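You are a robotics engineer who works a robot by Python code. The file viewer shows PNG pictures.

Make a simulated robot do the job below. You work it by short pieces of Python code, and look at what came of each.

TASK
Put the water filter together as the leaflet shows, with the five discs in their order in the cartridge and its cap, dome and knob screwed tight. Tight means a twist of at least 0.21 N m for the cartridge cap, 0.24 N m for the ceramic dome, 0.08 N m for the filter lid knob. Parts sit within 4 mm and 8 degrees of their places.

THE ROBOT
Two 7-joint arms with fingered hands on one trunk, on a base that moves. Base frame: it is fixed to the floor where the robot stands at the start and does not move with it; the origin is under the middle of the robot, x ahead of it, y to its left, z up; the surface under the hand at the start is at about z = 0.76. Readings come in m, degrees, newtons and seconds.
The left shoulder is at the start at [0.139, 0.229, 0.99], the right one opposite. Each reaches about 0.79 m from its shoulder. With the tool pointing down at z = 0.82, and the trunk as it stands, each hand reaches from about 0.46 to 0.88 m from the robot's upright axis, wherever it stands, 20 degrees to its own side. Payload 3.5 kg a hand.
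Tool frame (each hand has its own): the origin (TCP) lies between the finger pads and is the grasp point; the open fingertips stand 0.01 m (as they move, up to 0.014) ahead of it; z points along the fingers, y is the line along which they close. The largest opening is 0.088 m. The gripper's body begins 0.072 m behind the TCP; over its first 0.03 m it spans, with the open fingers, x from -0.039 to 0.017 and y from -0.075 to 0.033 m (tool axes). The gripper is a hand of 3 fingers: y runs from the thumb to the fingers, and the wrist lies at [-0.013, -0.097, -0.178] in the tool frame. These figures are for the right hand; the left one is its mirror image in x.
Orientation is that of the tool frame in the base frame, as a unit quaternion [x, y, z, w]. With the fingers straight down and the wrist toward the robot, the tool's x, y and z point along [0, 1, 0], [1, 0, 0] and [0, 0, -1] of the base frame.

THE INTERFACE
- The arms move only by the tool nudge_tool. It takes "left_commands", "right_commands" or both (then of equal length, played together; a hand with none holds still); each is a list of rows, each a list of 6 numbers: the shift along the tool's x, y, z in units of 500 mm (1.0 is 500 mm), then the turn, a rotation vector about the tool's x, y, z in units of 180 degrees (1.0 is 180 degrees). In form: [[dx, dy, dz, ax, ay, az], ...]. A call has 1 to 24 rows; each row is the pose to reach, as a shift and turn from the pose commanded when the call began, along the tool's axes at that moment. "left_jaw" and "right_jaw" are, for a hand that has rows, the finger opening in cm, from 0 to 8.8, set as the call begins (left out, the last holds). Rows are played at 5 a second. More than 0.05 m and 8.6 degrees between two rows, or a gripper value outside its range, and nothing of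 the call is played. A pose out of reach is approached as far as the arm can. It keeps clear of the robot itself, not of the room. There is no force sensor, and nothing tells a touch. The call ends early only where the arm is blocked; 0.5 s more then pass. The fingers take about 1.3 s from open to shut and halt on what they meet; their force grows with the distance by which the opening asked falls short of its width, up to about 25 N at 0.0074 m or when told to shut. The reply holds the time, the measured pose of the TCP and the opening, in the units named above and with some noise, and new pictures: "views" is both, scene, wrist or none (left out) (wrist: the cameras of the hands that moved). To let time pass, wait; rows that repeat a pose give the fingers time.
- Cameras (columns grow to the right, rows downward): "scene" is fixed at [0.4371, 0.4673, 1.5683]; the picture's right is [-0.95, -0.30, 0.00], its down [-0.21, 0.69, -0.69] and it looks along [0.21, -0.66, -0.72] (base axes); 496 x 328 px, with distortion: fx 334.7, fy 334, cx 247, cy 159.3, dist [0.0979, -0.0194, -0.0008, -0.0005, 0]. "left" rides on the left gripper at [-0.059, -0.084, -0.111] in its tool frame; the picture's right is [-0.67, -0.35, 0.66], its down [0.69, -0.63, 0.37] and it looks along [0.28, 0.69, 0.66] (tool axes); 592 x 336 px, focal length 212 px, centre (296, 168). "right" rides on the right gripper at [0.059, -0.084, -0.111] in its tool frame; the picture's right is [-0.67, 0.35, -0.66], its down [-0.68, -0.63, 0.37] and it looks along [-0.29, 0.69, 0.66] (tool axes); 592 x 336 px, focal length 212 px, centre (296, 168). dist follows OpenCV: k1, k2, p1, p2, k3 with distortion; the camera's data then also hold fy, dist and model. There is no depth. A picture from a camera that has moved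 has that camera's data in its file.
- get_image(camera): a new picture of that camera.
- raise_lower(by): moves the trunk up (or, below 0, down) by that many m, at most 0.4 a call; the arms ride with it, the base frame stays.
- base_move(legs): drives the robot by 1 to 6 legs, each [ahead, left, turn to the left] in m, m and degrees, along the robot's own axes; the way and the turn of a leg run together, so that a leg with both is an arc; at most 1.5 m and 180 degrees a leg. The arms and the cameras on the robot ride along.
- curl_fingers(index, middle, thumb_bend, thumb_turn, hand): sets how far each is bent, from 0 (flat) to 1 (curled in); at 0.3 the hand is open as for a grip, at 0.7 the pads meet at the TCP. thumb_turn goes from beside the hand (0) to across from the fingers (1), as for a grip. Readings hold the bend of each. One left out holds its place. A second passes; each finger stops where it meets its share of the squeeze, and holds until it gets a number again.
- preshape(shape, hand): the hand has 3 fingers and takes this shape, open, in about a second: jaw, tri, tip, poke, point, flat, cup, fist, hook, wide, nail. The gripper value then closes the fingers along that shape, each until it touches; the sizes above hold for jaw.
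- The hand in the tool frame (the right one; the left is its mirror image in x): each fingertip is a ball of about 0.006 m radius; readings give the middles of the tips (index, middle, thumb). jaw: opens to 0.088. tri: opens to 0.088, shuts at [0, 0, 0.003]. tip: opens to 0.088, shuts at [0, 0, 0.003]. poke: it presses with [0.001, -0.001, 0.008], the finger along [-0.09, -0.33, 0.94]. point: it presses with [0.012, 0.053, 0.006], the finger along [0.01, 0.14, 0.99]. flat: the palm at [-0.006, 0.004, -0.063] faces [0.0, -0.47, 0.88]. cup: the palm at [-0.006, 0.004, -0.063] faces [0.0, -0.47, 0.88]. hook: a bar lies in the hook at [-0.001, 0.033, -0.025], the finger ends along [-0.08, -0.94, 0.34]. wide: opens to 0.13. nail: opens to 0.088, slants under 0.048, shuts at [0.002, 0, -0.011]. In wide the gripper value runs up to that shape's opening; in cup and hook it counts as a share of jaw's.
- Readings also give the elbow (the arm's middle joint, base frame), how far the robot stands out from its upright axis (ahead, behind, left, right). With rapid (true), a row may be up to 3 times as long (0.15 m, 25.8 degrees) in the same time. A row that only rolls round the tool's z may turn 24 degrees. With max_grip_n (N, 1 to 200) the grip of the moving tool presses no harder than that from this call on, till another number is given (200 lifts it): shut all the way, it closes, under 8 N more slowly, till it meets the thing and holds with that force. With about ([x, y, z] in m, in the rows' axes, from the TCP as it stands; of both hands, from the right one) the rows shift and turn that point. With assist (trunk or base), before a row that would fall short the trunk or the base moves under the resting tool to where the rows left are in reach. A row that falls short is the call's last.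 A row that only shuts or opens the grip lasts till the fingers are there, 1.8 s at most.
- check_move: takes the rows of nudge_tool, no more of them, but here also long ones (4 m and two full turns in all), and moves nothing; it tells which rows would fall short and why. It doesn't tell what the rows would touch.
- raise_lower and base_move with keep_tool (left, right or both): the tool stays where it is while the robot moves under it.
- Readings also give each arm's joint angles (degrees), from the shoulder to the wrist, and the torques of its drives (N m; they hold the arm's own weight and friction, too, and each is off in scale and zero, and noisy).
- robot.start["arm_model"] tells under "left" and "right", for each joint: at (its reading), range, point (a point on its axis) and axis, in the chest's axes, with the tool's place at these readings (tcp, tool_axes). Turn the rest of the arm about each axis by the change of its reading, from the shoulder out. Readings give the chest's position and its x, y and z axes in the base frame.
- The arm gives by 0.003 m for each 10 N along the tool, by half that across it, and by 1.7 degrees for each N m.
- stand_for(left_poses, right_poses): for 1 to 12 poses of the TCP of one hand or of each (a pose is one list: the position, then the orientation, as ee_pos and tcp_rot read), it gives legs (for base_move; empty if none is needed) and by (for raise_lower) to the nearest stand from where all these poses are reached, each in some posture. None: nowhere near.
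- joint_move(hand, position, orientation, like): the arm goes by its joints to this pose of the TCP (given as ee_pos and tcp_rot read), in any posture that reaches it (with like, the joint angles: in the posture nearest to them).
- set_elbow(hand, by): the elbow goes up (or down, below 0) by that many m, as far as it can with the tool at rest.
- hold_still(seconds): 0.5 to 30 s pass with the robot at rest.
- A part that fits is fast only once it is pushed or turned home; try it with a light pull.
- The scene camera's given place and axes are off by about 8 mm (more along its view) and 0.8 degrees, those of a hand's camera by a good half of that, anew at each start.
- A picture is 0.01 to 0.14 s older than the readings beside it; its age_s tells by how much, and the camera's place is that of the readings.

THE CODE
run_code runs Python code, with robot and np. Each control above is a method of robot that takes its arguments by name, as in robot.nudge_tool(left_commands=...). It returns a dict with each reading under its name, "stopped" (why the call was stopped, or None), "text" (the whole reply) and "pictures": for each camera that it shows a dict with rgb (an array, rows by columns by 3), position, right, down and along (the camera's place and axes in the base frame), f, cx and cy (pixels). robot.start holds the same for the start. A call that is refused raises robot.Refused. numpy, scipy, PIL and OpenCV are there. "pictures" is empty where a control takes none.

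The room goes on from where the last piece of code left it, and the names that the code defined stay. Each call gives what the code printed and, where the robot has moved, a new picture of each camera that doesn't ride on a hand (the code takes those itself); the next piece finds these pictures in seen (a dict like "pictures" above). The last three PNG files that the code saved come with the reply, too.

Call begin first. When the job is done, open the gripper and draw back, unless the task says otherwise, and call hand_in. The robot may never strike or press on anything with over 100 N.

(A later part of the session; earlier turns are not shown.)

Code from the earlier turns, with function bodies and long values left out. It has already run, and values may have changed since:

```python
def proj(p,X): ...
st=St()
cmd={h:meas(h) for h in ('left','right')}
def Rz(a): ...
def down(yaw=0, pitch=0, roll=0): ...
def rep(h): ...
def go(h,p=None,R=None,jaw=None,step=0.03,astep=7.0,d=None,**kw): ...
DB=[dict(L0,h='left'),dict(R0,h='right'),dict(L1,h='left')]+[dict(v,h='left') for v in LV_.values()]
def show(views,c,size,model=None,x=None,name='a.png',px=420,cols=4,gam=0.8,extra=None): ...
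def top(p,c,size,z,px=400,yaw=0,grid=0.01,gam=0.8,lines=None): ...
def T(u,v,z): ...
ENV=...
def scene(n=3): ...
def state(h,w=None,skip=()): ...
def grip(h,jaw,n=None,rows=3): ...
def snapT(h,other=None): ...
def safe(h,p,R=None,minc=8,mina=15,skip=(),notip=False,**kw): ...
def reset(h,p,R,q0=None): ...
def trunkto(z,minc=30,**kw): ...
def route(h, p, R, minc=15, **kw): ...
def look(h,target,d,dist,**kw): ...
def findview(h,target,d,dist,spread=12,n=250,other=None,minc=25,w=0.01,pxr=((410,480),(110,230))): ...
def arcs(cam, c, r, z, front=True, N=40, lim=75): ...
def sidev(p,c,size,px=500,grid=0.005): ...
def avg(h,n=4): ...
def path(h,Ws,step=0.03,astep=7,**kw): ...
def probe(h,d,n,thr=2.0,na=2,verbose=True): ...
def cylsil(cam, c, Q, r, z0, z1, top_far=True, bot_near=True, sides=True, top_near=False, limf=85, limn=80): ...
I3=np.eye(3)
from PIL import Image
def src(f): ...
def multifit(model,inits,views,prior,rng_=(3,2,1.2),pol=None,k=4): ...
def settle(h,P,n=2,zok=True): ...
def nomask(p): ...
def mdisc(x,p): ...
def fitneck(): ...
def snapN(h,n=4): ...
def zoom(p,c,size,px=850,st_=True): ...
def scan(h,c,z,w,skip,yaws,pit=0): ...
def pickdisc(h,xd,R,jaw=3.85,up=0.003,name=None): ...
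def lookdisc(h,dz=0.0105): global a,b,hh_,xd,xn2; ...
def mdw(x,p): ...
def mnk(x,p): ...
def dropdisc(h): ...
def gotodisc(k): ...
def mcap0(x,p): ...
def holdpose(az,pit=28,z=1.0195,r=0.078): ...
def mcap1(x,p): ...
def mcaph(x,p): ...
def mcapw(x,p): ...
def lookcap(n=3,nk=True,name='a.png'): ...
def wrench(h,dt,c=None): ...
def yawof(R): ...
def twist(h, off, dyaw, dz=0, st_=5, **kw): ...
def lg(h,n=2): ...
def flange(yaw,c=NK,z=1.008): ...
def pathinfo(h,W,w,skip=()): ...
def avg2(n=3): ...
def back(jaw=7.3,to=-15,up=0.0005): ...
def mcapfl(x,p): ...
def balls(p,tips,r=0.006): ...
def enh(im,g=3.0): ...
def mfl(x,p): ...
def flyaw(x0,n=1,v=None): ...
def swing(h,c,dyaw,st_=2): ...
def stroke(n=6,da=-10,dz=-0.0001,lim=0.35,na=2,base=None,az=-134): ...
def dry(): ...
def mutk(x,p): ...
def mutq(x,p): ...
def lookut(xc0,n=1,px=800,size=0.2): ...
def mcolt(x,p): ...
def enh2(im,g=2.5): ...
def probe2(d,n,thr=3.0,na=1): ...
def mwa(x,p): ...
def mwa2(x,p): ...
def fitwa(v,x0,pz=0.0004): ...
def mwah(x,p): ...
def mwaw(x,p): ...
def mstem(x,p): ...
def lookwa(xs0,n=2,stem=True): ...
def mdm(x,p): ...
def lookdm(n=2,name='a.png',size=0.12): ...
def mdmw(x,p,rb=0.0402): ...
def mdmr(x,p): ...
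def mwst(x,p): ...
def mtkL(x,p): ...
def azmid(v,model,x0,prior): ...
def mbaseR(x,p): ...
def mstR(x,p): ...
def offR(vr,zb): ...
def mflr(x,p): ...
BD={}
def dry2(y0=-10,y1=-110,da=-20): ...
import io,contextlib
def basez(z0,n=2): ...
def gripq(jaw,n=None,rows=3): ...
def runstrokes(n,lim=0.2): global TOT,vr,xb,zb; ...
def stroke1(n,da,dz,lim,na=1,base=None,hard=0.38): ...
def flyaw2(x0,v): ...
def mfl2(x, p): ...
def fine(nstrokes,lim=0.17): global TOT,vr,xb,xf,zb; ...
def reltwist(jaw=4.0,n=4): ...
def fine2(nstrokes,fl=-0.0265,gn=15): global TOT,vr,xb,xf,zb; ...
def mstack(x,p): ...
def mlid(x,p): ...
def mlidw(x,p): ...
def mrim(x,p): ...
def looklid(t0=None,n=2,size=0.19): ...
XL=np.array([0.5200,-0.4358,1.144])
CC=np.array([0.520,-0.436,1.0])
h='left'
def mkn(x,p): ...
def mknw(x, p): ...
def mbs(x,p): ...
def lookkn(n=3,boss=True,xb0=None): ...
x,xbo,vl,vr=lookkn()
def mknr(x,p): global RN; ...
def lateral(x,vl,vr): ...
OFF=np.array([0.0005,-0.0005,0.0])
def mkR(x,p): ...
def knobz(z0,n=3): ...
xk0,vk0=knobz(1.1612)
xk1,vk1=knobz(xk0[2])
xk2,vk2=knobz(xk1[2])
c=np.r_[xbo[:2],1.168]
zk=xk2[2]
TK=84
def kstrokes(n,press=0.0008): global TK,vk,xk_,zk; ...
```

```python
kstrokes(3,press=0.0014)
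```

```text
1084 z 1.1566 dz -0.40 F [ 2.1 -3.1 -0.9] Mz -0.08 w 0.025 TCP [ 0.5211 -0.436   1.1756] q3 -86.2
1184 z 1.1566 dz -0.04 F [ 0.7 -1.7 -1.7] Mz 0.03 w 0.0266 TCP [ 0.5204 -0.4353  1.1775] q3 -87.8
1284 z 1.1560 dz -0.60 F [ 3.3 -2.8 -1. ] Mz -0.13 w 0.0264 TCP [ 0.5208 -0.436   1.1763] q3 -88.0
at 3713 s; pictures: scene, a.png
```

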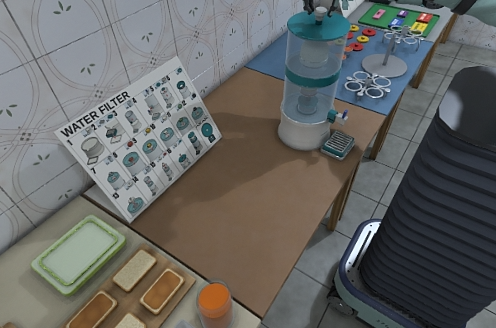

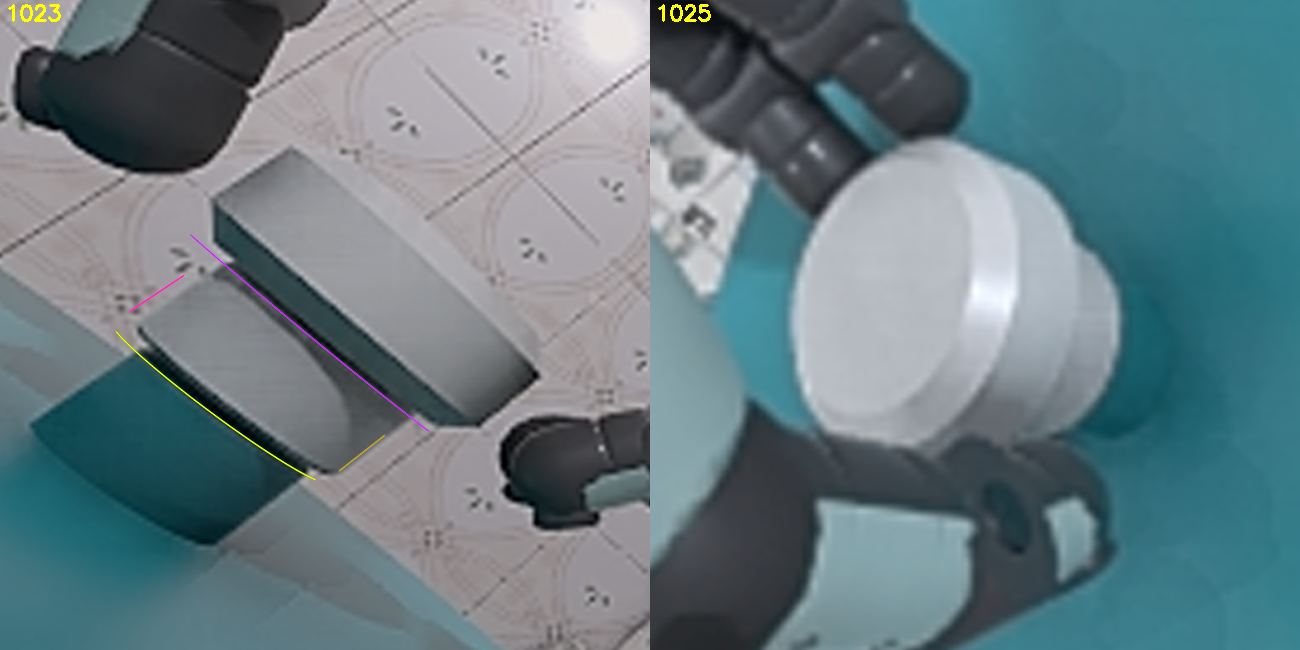

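```python
go(h,d=[-0.0003,0.0003,0.001],quiet=True)
twist(h,OFF,-55-yawof(cmd[h][1]),0,st_=8); BD.clear()
for i in range(9):
    twist(h,OFF,-5)
    if i%2==0: BD[int(round(yawof(cmd[h][1])))]=avg2(10)
twist(h,OFF,45,0,st_=8); twist(h,OFF,-5)
print(avg(h,2)[0])
gripq(3.2); grip(h,1.9)
print(probe(h,[0,0,-0.001],7,thr=5.5,na=2))
VV=[nomask(snapN('right',3))]
for i in range(9):
    o=stroke1(1,-4,0,9,na=8); VV.append(nomask(snapN('right',3)))
    if -o[0][5]>0.17: break
Image.fromarray(np.hstack([show([q],c,0.05,px=530,name=None) for q in (VV[0],VV[len(VV)//2],VV[-1])])).save('a.png')
```

```text
[ 0.5215 -0.4369  1.1771]
left p [ 0.5221 -0.4357  1.1755] err mm [2.  1.3 0.1] deg 0.3 w 0.0233 q [89.7, 47.2, -76.9, 100.0, 91.2, -63.6, 52.9] t 3750.8
   tips [[-0.0071, 0.0185, 0.003], [0.0082, 0.0173, 0.0032], [0.0001, -0.0184, 0.0012]] bend [0.59, 0.6, 0.58, 1.0]
  p [ 0.5224 -0.436   1.1754] lag 0.8 F [ 1.1 -0.6 -0.8] w 0.0236
  p [ 0.5222 -0.4361  1.1751] lag 1.5 F [ 1.3  0.2 -2.2] w 0.0237
  p [ 0.5207 -0.4367  1.1767] lag 4.1 F [ 0.7  0.2 -3.9] w 0.0241
  p [ 0.5208 -0.4366  1.1764] lag 4.8 F [-0.4  1.  -3.9] w 0.0240
  p [ 0.5208 -0.4366  1.1763] lag 5.7 F [-0.4  1.6 -4.9] w 0.0239
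  p [ 0.5215 -0.4366  1.1746] lag 5.0 F [-0.7  1.9 -6.7] w 0.0240
True
  yaw -64.0 [ 0.5216 -0.4367  1.1746] F [-0.6 -2.2 -7.3] Mz -0.04 w 0.0243
  yaw -67.9 [ 0.5216 -0.4369  1.1744] F [ 0.  -1.4 -7.7] Mz -0.29 w 0.0246
at 3775 s; pictures: scene, a.png
```

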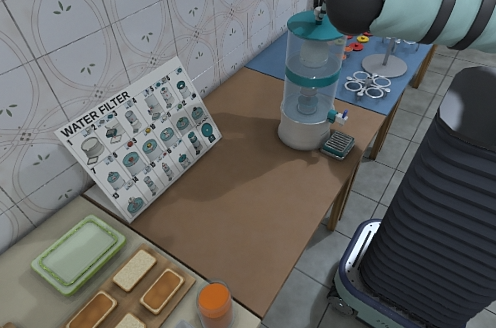

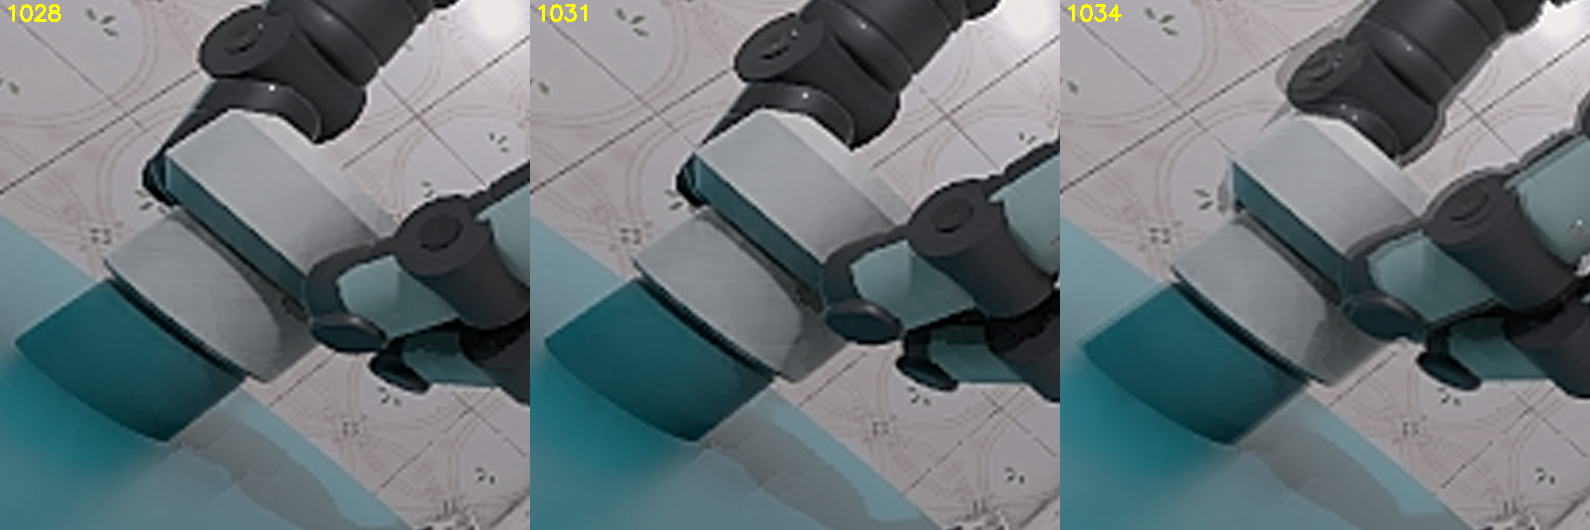

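```python
o=stroke1(1,0,0,9,na=6); print(st.r['left_fingertips'])
v1=nomask(snapN('right',2))
go(h,d=[0,0,0.003],step=0.002,quiet=True); o=stroke1(1,0,0,9,na=4)
W,a1,a0=reltwist(3.8,6)
go(h,d=[0,0,0.003],quiet=True)
v2=nomask(snapN('right',3)); vl=snapN('left',2)
Image.fromarray(np.hstack([show([q],c,0.06,px=530,name=None) for q in (v1,v2,vl)])).save('a.png')
```

```text
yaw -68.2 [ 0.5222 -0.4367  1.1742] F [-0.7 -0.3 -7.1] Mz -0.19 w 0.0240
[[-0.0068, 0.0179, 0.0034], [0.0075, 0.0176, 0.0032], [0.0001, -0.02, 0.0024]]
  yaw -68.4 [ 0.522  -0.4364  1.1762] F [-2.3  0.5 -3.1] Mz 0.08 w 0.0236
   release: F [-2.6  0.3 -3.5] M [ 0.1  -0.04  0.14]
at 3793 s; pictures: scene, a.png
```

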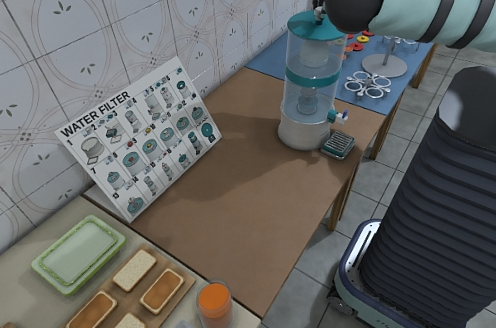

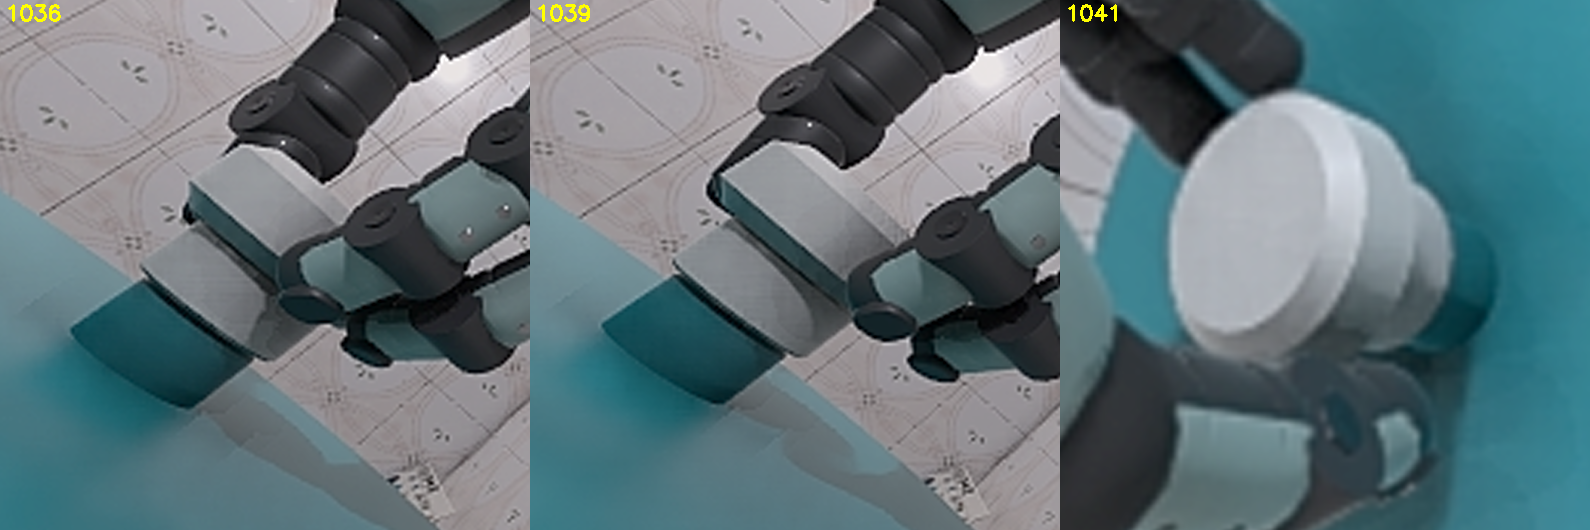

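```python
twist(h,OFF,-55-yawof(cmd[h][1]),0,st_=8); twist(h,OFF,-5)
e=settle(h,np.array([0.5213,-0.4368,1.1768])); go(h,d=e*0.6,quiet=True)
gripq(3.2); grip(h,2.0)
print(probe(h,[0,0,-0.001],7,thr=4.5,na=2))
o=stroke1(1,0,0,9,na=6)
for i in range(10):
    o=stroke1(1,-2,0,9,na=6)
    if -o[0][5]>0.16: break
W,a1,a0=reltwist(3.8,8)
go(h,d=[0,0,0.004],quiet=True)
v2=nomask(snapN('right',3)); vl=snapN('left',2)
Image.fromarray(np.hstack([show([q],c,0.06,px=600,name=None) for q in (v2,vl)])).save('a.png')
```

```text
off [-0.5  0.3  0.1]
left p [ 0.5219 -0.4369  1.1768] err mm [ 2.1 -0.1  1.3] deg 0.4 w 0.0239 q [89.8, 47.2, -76.9, 99.7, 91.6, -63.6, 52.6] t 3798.5
   tips [[-0.0069, 0.0179, 0.0034], [0.0086, 0.0173, 0.0028], [0.0002, -0.0202, 0.0021]] bend [0.59, 0.6, 0.58, 1.0]
  p [ 0.5216 -0.4366  1.1766] lag 0.7 F [ 0.5  0.7 -1.5] w 0.0244
  p [ 0.5217 -0.4366  1.1766] lag 1.8 F [-0.1  1.4 -2.8] w 0.0234
  p [ 0.5217 -0.4365  1.1763] lag 2.5 F [-0.7  2.6 -3.7] w 0.0234
  p [ 0.5212 -0.4374  1.1757] lag 2.9 F [ 0.2  0.8 -6. ] w 0.0234
True
  yaw -60.1 [ 0.5213 -0.4376  1.1756] F [-0.8  0.6 -5.1] Mz -0.03 w 0.0240
  yaw -62.0 [ 0.5215 -0.4373  1.1756] F [-1.5  1.3 -4.6] Mz -0.03 w 0.0240
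  yaw -63.9 [ 0.5213 -0.4373  1.1755] F [-1.8  1.  -5.2] Mz -0.08 w 0.0234
  yaw -65.5 [ 0.5212 -0.4374  1.1754] F [-1.   1.3 -5.3] Mz -0.27 w 0.0235
   release: F [-1.1  1.2 -5.4] M [ 0.13 -0.02 -0.26]
at 3832 s; pictures: scene, a.png
```

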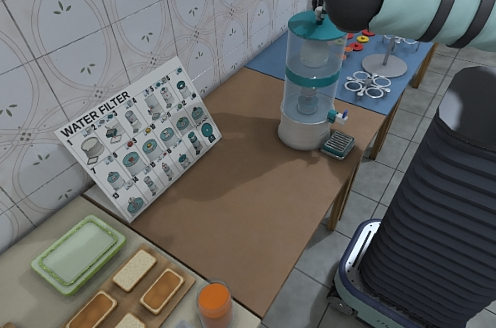

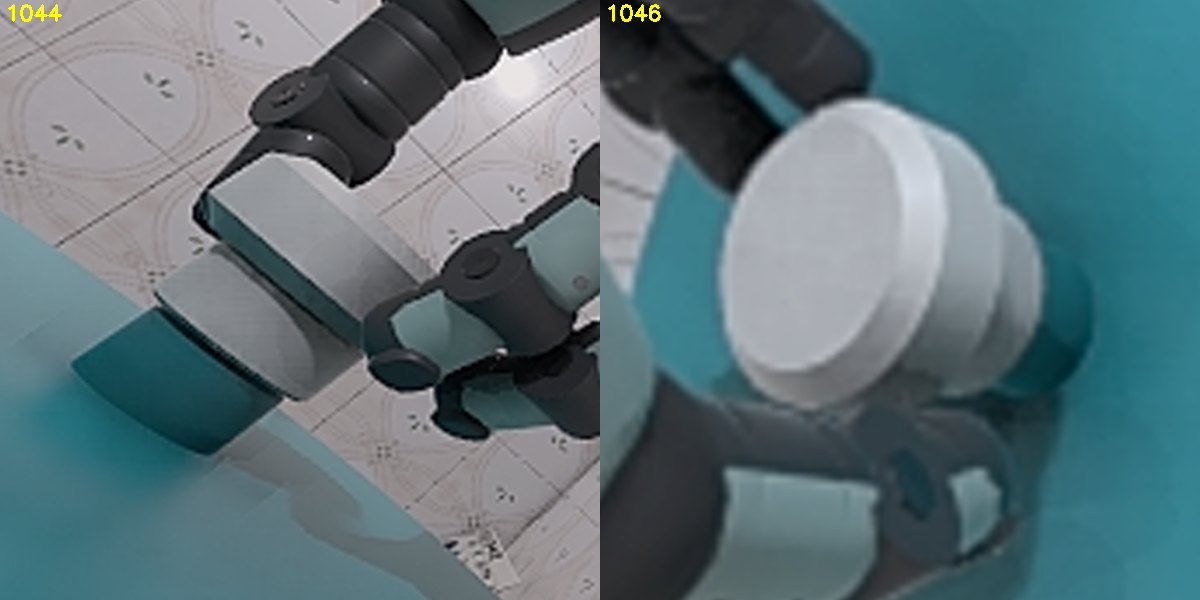

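```python
ENV['stem']=('cyl',XL[:2].copy(),0.017,1.14,1.181)
gripq(4.6); go(h,d=[0,0,0.04],step=0.012)
WL=[(np.r_[0.56,-0.22,1.23],down(-65))]
pathinfo('left',WL,0.046); print(path('left',WL))
reset('left',np.r_[0.56,-0.16,1.15],down(-65))
ENV['lower']=('cyl',CC[:2].copy(),0.081,0.861,1.14)
trunkto(1.22,keep_tool='right') if False else None
VIEWS=[]
for (z,az,dist) in ((1.08,-75,0.30),(0.92,-75,0.28)):
    v=look('left',np.r_[CC[:2],z],Rz(az)@np.array([1,0,-0.15]),dist,n=300,w=0.046,minc=35)
    if v is not None: VIEWS.append(snapN('left',3))
Image.fromarray(np.vstack([q['rgb'] for q in VIEWS])).resize((1184,672*len(VIEWS)),Image.LANCZOS).save('a.png')
```

```text
left p [ 0.5221 -0.4376  1.2172] err mm [ 2.4 -0.8  1.7] deg 0.2 w 0.0439 q [92.2, 48.4, -73.6, 97.4, 101.1, -65.1, 41.8] t 3834.8
   [ 0.56 -0.22  1.23] clear (27, 'stem', 'tip') arm (209, 'stem') gap 42 e 0.0001 [ 79.  81. -66. 105. 124. -66.  12.]
left p [ 0.5624 -0.2199  1.2315] err mm [2.4 0.1 1.5] deg 0.1 w 0.0439 q [80.7, 81.7, -66.5, 105.0, 124.6, -66.5, 11.4] t 3836.9
True
[ 42.  77. -31. 106. 115. -74.   7.] 9.048114899352282e-05
left p [ 0.5594 -0.161   1.1497] err mm [-0.6 -1.  -0.3] deg 0.3 w 0.0439 q [41.5, 78.5, -31.7, 107.1, 115.7, -73.1, 6.2] t 3839.2
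view [ 0.6078 -0.0722  1.1438] [  8.  34.  -0. 104. 130. -41. -54.] clear 95 gap 215
left p [ 0.5595 -0.2467  1.1444] err mm [-0.6  0.   0.6] deg 0.3 w 0.0441 q [7.2, 32.5, 1.3, 104.6, 129.5, -42.4, -52.9] t 3841.6
view [ 0.6141 -0.0899  0.9395] [  9.  19.  -2.  73. 135. -55. -69.] clear 77 gap 296
left p [ 0.5618 -0.2654  0.9397] err mm [0.8 0.1 0.2] deg 0.2 w 0.0441 q [8.5, 18.9, -1.4, 72.2, 136.1, -56.2, -69.0] t 3846.1
at 3848 s; pictures: scene, a.png
```

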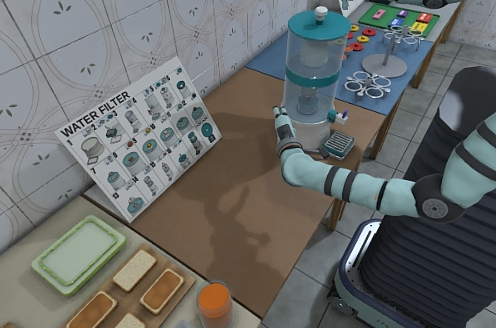

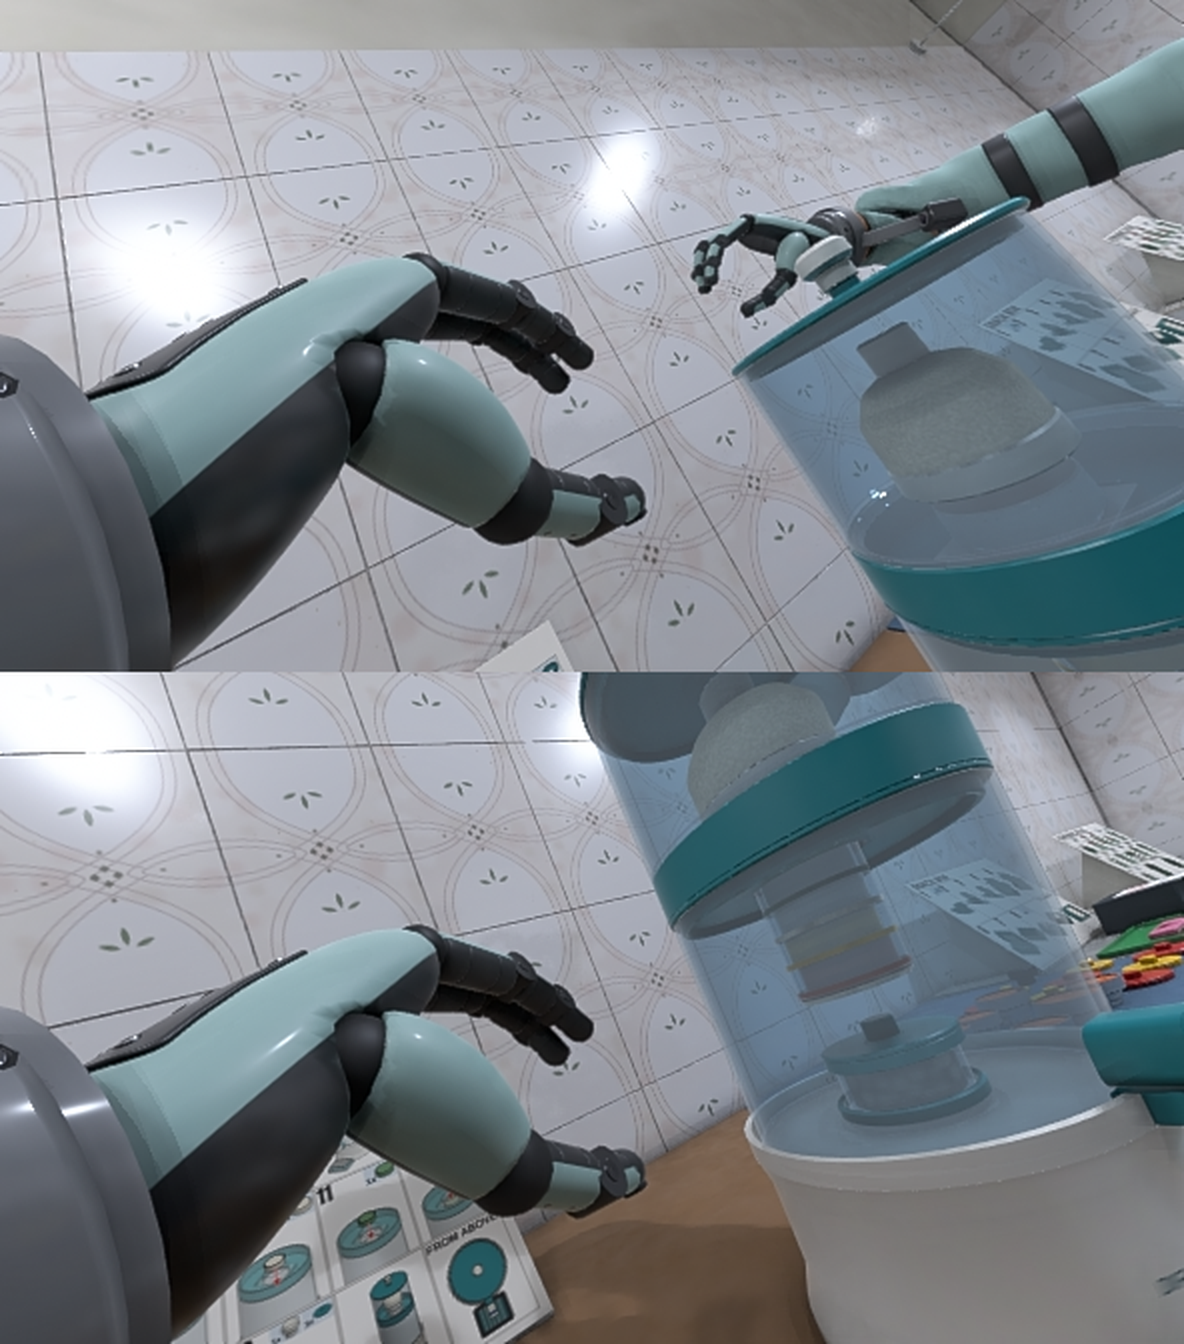

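```python
import inspect
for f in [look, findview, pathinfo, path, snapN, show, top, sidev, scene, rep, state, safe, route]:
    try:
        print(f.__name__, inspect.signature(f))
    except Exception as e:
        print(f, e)
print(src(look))
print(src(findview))
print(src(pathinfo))
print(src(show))
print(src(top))
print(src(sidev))
print(state('left')); print(state('right'))
print(ENV)
```

```text
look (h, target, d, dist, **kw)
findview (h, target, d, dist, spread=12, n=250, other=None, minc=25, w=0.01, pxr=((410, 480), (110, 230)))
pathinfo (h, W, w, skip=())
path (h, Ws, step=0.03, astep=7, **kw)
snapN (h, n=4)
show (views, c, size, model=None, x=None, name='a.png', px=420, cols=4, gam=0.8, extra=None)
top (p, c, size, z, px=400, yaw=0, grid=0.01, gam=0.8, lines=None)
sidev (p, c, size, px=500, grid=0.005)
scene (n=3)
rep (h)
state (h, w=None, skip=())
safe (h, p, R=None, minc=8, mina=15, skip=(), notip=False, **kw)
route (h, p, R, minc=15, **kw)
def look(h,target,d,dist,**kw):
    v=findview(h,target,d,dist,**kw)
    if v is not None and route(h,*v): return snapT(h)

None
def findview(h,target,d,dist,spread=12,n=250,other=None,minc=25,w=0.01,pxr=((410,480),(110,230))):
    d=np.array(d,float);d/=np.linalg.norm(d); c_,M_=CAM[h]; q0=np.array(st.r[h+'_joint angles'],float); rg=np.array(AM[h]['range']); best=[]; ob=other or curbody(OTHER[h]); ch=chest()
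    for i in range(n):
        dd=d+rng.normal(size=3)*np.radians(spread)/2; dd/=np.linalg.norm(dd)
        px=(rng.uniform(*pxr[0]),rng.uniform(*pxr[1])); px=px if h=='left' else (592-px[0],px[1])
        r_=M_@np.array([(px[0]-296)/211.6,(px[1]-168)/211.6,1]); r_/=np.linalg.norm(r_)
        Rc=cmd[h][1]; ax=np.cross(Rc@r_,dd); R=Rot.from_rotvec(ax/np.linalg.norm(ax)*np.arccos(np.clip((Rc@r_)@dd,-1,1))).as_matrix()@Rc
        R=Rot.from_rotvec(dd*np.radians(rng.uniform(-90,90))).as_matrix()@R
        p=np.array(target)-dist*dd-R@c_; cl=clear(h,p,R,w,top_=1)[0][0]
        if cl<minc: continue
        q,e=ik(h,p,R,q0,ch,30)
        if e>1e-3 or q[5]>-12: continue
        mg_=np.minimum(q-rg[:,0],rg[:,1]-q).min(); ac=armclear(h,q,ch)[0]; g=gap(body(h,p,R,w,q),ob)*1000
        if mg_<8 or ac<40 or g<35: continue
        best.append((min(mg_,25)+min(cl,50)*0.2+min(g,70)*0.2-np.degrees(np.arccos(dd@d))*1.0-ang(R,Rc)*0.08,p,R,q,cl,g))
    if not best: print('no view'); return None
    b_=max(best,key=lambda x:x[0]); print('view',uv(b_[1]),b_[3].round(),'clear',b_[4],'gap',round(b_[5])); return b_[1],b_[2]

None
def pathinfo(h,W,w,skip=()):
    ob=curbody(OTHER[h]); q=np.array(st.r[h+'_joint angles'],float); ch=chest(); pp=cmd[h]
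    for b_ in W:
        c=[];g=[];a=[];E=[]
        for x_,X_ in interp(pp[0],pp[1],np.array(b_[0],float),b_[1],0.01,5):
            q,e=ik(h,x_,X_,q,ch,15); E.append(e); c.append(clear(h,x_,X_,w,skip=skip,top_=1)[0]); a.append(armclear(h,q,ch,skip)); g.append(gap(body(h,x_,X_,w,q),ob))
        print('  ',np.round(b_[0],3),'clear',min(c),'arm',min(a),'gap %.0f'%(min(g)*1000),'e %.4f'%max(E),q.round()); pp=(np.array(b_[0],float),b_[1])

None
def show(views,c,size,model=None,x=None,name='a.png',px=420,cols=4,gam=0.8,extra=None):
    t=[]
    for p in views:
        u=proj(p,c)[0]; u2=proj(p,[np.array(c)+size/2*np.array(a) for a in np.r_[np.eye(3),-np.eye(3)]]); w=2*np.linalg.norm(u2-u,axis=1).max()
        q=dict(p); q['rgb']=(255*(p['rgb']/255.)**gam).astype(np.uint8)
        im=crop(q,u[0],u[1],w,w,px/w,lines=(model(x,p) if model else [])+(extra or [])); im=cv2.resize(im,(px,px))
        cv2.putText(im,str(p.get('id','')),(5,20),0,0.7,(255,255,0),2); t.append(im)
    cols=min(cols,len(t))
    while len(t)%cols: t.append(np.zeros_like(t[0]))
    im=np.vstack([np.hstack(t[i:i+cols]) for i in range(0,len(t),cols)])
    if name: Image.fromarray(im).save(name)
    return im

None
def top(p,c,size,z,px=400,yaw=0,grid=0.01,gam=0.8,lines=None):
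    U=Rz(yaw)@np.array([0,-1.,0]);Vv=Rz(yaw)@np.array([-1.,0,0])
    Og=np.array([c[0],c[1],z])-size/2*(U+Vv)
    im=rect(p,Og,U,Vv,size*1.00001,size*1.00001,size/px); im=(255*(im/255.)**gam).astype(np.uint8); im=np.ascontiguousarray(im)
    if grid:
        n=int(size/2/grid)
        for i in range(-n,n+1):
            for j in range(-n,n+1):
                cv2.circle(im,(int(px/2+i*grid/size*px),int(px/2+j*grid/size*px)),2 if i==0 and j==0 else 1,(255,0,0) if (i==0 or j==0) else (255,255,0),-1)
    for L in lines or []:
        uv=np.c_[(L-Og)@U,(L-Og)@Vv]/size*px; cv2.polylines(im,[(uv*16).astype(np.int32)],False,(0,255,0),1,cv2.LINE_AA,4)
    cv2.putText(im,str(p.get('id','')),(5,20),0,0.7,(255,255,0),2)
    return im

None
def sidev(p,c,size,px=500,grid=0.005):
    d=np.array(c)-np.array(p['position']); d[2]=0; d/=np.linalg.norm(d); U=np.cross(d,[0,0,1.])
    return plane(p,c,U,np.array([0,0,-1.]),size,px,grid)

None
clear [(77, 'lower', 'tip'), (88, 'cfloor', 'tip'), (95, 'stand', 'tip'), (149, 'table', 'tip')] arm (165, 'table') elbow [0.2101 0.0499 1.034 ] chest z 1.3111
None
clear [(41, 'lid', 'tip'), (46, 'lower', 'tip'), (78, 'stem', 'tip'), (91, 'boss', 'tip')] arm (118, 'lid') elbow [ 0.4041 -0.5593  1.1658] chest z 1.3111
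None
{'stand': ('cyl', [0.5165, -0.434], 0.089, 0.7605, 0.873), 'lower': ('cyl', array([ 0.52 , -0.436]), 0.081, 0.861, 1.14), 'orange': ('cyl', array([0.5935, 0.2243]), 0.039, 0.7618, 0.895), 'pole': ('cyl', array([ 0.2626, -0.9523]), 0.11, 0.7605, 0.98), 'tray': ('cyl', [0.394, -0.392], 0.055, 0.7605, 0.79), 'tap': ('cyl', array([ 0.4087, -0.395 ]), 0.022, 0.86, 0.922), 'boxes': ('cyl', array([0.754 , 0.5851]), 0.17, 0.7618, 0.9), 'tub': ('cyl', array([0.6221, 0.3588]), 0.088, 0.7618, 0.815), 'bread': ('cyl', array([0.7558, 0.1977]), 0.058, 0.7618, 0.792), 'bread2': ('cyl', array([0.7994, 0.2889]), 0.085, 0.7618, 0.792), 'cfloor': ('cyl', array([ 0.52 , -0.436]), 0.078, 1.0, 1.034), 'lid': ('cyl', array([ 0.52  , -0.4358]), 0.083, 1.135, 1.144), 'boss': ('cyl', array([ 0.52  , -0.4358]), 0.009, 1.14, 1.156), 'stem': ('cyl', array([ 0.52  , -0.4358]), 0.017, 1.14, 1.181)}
at 3848 s; pictures: none, as the robot has not moved
```

```python
p0,R0=cmd['right']
print(p0,R0.round(2))
W=[(p0+np.array([-0.02,-0.08,0.02]),R0),(T(0.54,-0.50,1.21),down(55))]
pathinfo('right',W,0.03)
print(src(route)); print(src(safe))
v=findview('left',[0.425,-0.40,0.89],[0.34,0.94,-0.15][:1]+[-0.94,-0.15],0.2)
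```

```text
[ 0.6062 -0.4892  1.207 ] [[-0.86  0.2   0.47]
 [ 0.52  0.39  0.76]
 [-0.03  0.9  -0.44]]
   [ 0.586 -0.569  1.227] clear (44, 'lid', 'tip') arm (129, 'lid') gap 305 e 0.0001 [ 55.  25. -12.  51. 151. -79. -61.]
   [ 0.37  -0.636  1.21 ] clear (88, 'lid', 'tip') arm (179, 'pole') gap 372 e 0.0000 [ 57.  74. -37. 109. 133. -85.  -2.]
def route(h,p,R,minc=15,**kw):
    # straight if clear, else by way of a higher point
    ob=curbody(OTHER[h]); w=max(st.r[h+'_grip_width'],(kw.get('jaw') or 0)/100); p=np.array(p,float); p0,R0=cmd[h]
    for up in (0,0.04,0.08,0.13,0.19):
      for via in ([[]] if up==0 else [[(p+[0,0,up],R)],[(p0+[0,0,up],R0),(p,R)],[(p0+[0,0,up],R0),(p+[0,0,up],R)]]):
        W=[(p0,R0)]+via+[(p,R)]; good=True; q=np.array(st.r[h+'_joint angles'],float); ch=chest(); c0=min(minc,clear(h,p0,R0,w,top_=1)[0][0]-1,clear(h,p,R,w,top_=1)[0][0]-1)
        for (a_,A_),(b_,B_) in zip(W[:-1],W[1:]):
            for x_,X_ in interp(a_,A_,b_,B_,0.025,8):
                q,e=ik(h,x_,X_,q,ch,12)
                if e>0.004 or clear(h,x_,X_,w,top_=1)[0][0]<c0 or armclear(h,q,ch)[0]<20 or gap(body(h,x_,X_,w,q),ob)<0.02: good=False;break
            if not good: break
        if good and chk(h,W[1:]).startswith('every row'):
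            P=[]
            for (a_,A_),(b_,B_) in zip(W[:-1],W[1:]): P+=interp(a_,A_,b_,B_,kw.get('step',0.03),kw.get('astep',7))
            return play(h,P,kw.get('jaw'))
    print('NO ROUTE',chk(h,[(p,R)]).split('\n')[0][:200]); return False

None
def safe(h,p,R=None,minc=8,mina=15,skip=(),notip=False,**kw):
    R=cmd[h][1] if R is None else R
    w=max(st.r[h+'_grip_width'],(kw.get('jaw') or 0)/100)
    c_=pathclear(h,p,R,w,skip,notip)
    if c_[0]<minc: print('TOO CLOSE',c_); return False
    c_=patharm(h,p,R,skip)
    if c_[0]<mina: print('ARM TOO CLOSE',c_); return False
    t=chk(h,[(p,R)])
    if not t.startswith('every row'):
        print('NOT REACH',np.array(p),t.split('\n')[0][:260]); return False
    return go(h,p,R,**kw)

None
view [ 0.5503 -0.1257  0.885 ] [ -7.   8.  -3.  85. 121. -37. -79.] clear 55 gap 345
at 3848 s; pictures: none, as the robot has not moved
```

```python
path('right',W)
print(state('right'))
tapc=np.array([0.425,-0.40,0.885])
v=findview('left',tapc,[-0.34,-0.94,-0.1],0.19,spread=8)
print(v)
if v is not None:
    ok=route('left',*v); print(ok)
    pv=snapN('left',4)
    print(pv['position'], state('left'))
    Image.fromarray(pv['rgb']).resize((1184,672),Image.LANCZOS).save('a.png')
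    show([pv],tapc,0.12,name='b.png',px=800)
```

```text
right p [ 0.371  -0.6365  1.2107] err mm [ 0.8 -0.5  0.7] deg 0.4 w 0.0277 q [52.5, 70.3, -30.1, 109.5, 132.2, -90.8, 2.3] t 3851.3
clear [(152, 'lid', 'finger'), (155, 'lower', 'finger'), (199, 'stem', 'finger'), (215, 'boss', 'finger')] arm (273, 'pole') elbow [ 0.3109 -0.7695  1.2911] chest z 1.3108
None
view [ 0.5299 -0.1952  0.9929] [  13.   10.    0.   72.  150. -113. -120.] clear 26 gap 331
(array([ 0.4496, -0.3416,  0.9929]), array([[ 0.5008, -0.8375,  0.2187],
       [ 0.0277, -0.2371, -0.9711],
       [ 0.8651,  0.4924, -0.0955]]))
left p [ 0.4512 -0.3415  0.9936] err mm [1.6 0.1 0.7] deg 0.3 w 0.0441 q [13.1, 10.2, 0.4, 73.1, 150.0, -113.0, -119.6] t 3854.9
True
clear [(22, 'lower', 'tip'), (31, 'cfloor', 'tip'), (79, 'tap', 'tip'), (101, 'stand', 'tip')] arm (180, 'table') elbow [0.2348 0.0079 1.0265] chest z 1.3108
[ 0.4644 -0.2193  0.9062] None
at 3857 s; pictures: scene, a.png, b.png
```

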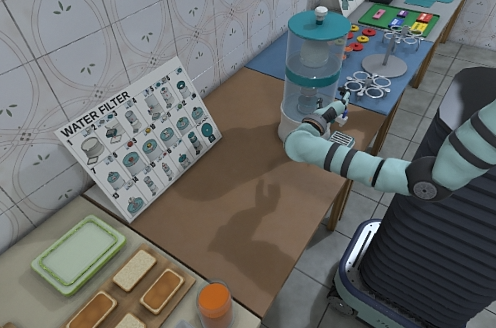

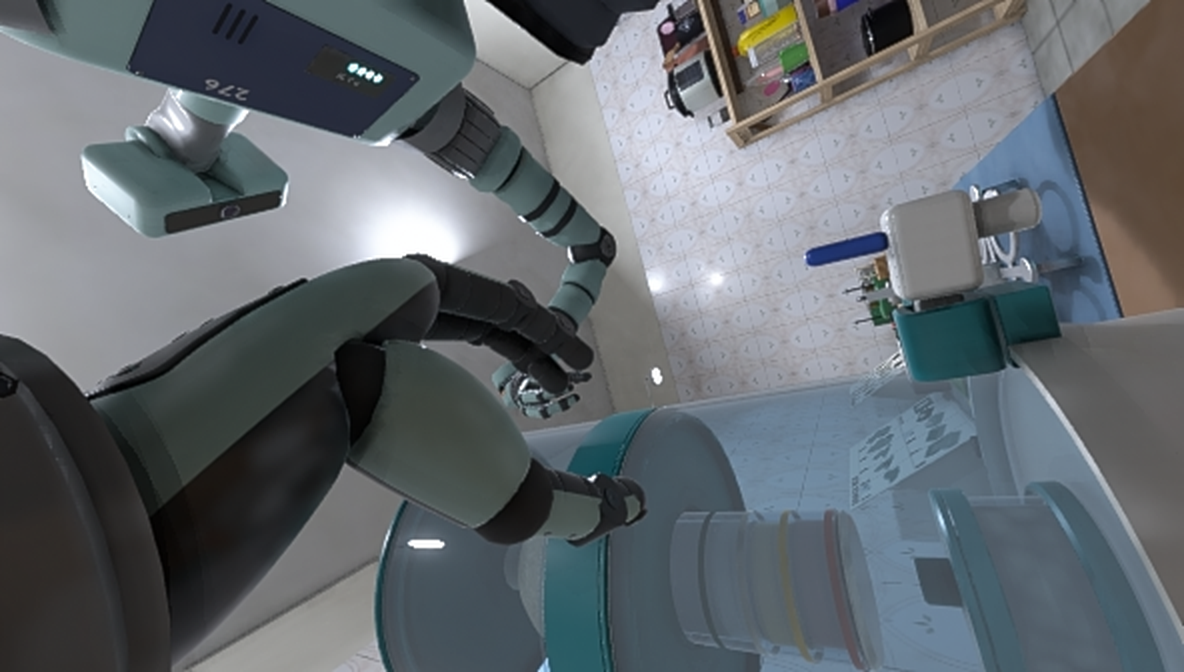

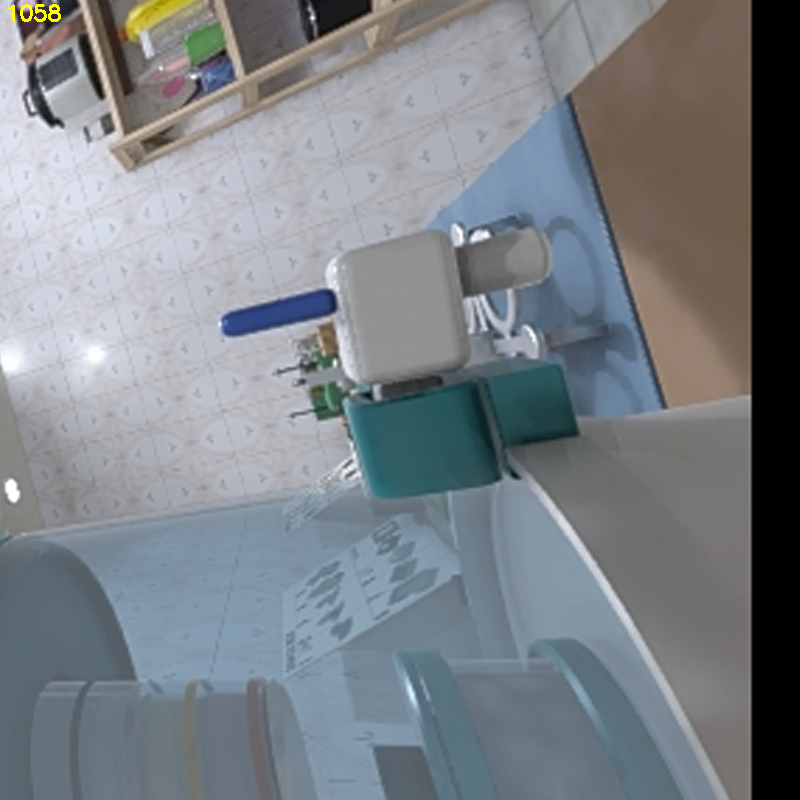

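```python
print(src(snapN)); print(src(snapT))
big=[(k,type(v).__name__,len(v)) for k,v in globals().items() if isinstance(v,(list,dict)) and len(v)>50]
print(big)
im=sidev(pv,[0.42,-0.40,0.885],0.08,px=900,grid=0.005)
Image.fromarray(im).save('a.png')
```

```text
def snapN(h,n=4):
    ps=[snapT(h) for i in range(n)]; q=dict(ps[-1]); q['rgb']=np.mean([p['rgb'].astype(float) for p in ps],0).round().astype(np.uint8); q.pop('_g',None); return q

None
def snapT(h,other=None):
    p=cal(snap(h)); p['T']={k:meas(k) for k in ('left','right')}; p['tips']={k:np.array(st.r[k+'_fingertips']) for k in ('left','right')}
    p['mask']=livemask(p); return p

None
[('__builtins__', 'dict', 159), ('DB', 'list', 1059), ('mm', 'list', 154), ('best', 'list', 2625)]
at 3857 s; pictures: a.png
```

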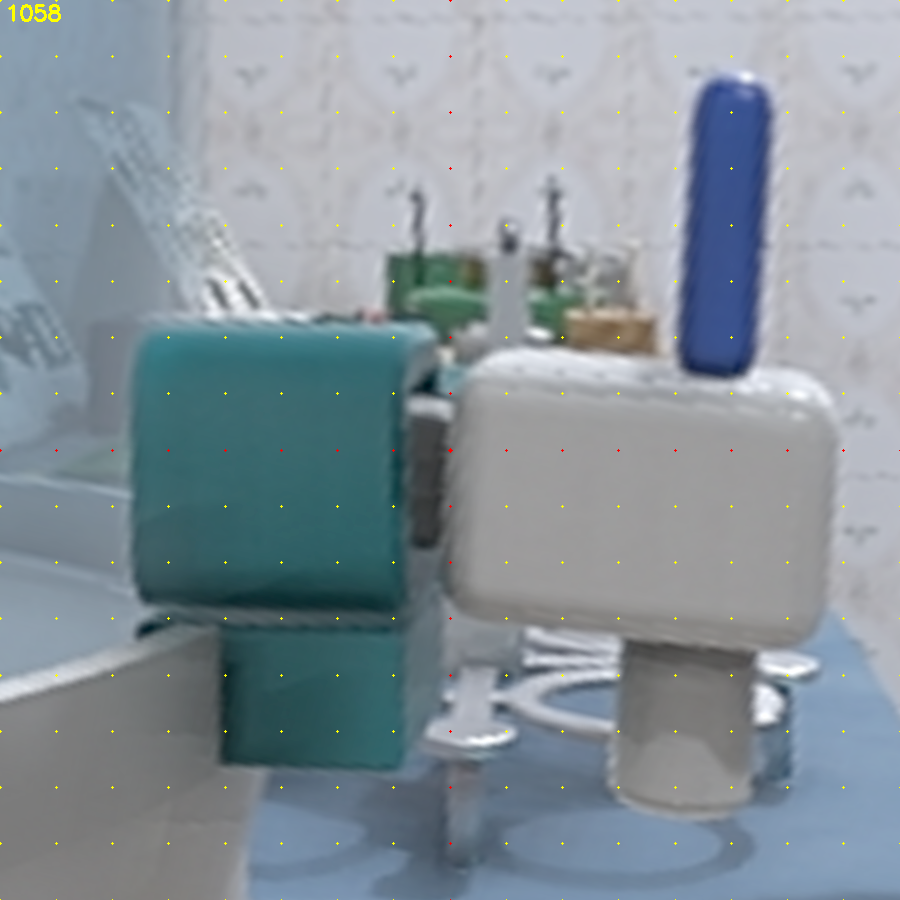

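```python
tp=np.array([0.42,-0.40,0.885]); ax=np.array([np.cos(np.radians(160)),np.sin(np.radians(160)),0])
print(DB[500].keys())
cands=[]
for i,p in enumerate(DB):
    try:
        pos=np.array(p['position']); d=tp-pos; L=np.linalg.norm(d)
        if L>0.33: continue
        if d@np.array(p['along'])<0.3*L: continue
        u=proj(p,tp)[0]
        if not(15<u[0]<577 and 15<u[1]<321): continue
        a=np.degrees(np.arcsin(abs(d@ax)/L))
        cands.append((i,round(L,3),round(a)))
    except Exception as e: pass
print(len(cands)); print([c for c in cands if c[2]<25])
```

```text
dict_keys(['position', 'right', 'down', 'along', 'f', 'cx', 'cy', 'age_s', 'rgb', 'h', 'id'])
204
[(14, np.float64(0.324), 2), (19, np.float64(0.325), 7), (28, np.float64(0.265), 23), (30, np.float64(0.265), 23), (32, np.float64(0.265), 23), (34, np.float64(0.266), 23), (36, np.float64(0.266), 23), (53, np.float64(0.264), 14), (55, np.float64(0.264), 14), (57, np.float64(0.264), 14), (59, np.float64(0.264), 14), (61, np.float64(0.264), 14), (63, np.float64(0.264), 14), (65, np.float64(0.264), 14), (67, np.float64(0.264), 14), (68, np.float64(0.243), 2), (69, np.float64(0.254), 1), (80, np.float64(0.27), 13), (82, np.float64(0.248), 15), (84, np.float64(0.232), 15), (86, np.float64(0.297), 12), (97, np.float64(0.219), 23), (99, np.float64(0.22), 23), (100, np.float64(0.223), 11), (101, np.float64(0.234), 13), (102, np.float64(0.234), 13), (103, np.float64(0.222), 10), (104, np.float64(0.222), 10), (105, np.float64(0.222), 10), (106, np.float64(0.222), 10), (107, np.float64(0.223), 11), (108, np.float64(0.221), 10), (109, np.float64(0.234), 13), (110, np.float64(0.234), 13), (111, np.float64(0.234), 13), (112, np.float64(0.234), 13), (113, np.float64(0.234), 13), (114, np.float64(0.234), 13), (115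, np.float64(0.234), 13), (116, np.float64(0.234), 13), (117, np.float64(0.234), 13), (118, np.float64(0.234), 13), (119, np.float64(0.234), 13), (120, np.float64(0.234), 13), (121, np.float64(0.234), 13), (122, np.float64(0.234), 13), (123, np.float64(0.235), 13), (125, np.float64(0.234), 13), (126, np.float64(0.224), 11), (133, np.float64(0.298), 10), (291, np.float64(0.308), 3), (313, np.float64(0.299), 5), (320, np.float64(0.303), 5), (321, np.float64(0.193), 8), (329, np.float64(0.185), 3), (343, np.float64(0.29), 1), (379, np.float64(0.311), 0), (381, np.float64(0.257), 0), (383, np.float64(0.251), 0), (385, np.float64(0.248), 0), (387, np.float64(0.301), 0), (394, np.float64(0.274), 0), (402, np.float64(0.272), 0), (404, np.float64(0.265), 0), (406, np.float64(0.261), 1), (408, np.float64(0.261), 1), (409, np.float64(0.261), 1), (410, np.float64(0.261), 1), (411, np.float64(0.261), 1), (416, np.float64(0.3), 1), (425, np.float64(0.268), 0), (427, np.float64(0.263), 0), (430, np.float64(0.261), 0), (431, np.float64(0.261), 0), (434, np.float64(0.301), 0), (440, np.float64(0.266), 0), (443, np.float64(0.261), 0), (444, np.float64(0.261), 0), (447, np.float64(0.302), 0), (453, np.float64(0.266), 1), (456, np.float64(0.26), 0), (457, np.float64(0.26), 0), (460, np.float64(0.3), 0), (466, np.float64(0.266), 0), (469, np.float64(0.259), 0), (470, np.float64(0.259), 0), (473, np.float64(0.299), 0), (474, np.float64(0.299), 0), (516, np.float64(0.262), 5), (517, np.float64(0.262), 5), (518, np.float64(0.262), 5), (538, np.float64(0.271), 11), (539, np.float64(0.271), 11), (542, np.float64(0.249), 12), (543, np.float64(0.249), 12), (546, np.float64(0.253), 1), (547, np.float64(0.253), 1), (548, np.float64(0.249), 12), (549, np.float64(0.249), 12), (550, np.float64(0.252),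 1), (551, np.float64(0.252), 1), (552, np.float64(0.249), 12), (553, np.float64(0.249), 12), (554, np.float64(0.252), 1), (555, np.float64(0.252), 1), (556, np.float64(0.249), 12), (557, np.float64(0.249), 12), (558, np.float64(0.25), 1), (559, np.float64(0.25), 1), (560, np.float64(0.25), 12), (561, np.float64(0.25), 12), (562, np.float64(0.25), 1), (563, np.float64(0.25), 1), (564, np.float64(0.249), 12), (565, np.float64(0.249), 12), (570, np.float64(0.25), 1), (571, np.float64(0.25), 1), (572, np.float64(0.25), 12), (573, np.float64(0.25), 12), (574, np.float64(0.248), 1), (575, np.float64(0.248), 1), (576, np.float64(0.25), 12), (577, np.float64(0.25), 12), (578, np.float64(0.251), 1), (579, np.float64(0.251), 1), (580, np.float64(0.25), 12), (581, np.float64(0.25), 12), (585, np.float64(0.25), 12), (586, np.float64(0.25), 12), (587, np.float64(0.25), 12), (588, np.float64(0.253), 0), (589, np.float64(0.253), 0), (590, np.float64(0.25), 12), (591, np.float64(0.25), 12), (634, np.float64(0.248), 13), (635, np.float64(0.248), 13), (636, np.float64(0.253), 1), (637, np.float64(0.253), 1), (638, np.float64(0.256), 8), (639, np.float64(0.256), 8), (640, np.float64(0.251), 1), (641, np.float64(0.251), 1), (642, np.float64(0.256), 8), (643, np.float64(0.256), 8), (644, np.float64(0.248), 0), (645, np.float64(0.248), 0), (646, np.float64(0.257), 8), (647, np.float64(0.257), 8), (648, np.float64(0.25), 0), (649, np.float64(0.25), 0), (650, np.float64(0.257), 8), (651, np.float64(0.257), 8), (652, np.float64(0.248), 0), (653, np.float64(0.248), 0), (654, np.float64(0.257), 8), (655, np.float64(0.257), 8), (656, np.float64(0.248), 0), (657, np.float64(0.248), 0), (709, np.float64(0.3), 3), (710, np.float64(0.3), 3), (713, np.float64(0.3), 3), (714, np.float64(0.3), 3), (717,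 np.float64(0.288), 3), (718, np.float64(0.288), 3), (721, np.float64(0.28), 3), (722, np.float64(0.28), 3), (725, np.float64(0.308), 3), (726, np.float64(0.308), 3), (727, np.float64(0.308), 3), (904, np.float64(0.272), 23), (905, np.float64(0.272), 23), (906, np.float64(0.272), 23), (907, np.float64(0.259), 24), (908, np.float64(0.259), 24), (909, np.float64(0.259), 24), (1055, np.float64(0.192), 6), (1056, np.float64(0.192), 6), (1057, np.float64(0.192), 6), (1058, np.float64(0.192), 6)]
at 3857 s; pictures: none, as the robot has not moved
```

```python
ids=[121,122,123,125,126,133,291,321,329,343,383,444,548,650,909,1058]
im=show([DB[i] for i in ids],tp,0.07,px=380,cols=4,name='a.png')
```

```text
at 3857 s; pictures: a.png
```

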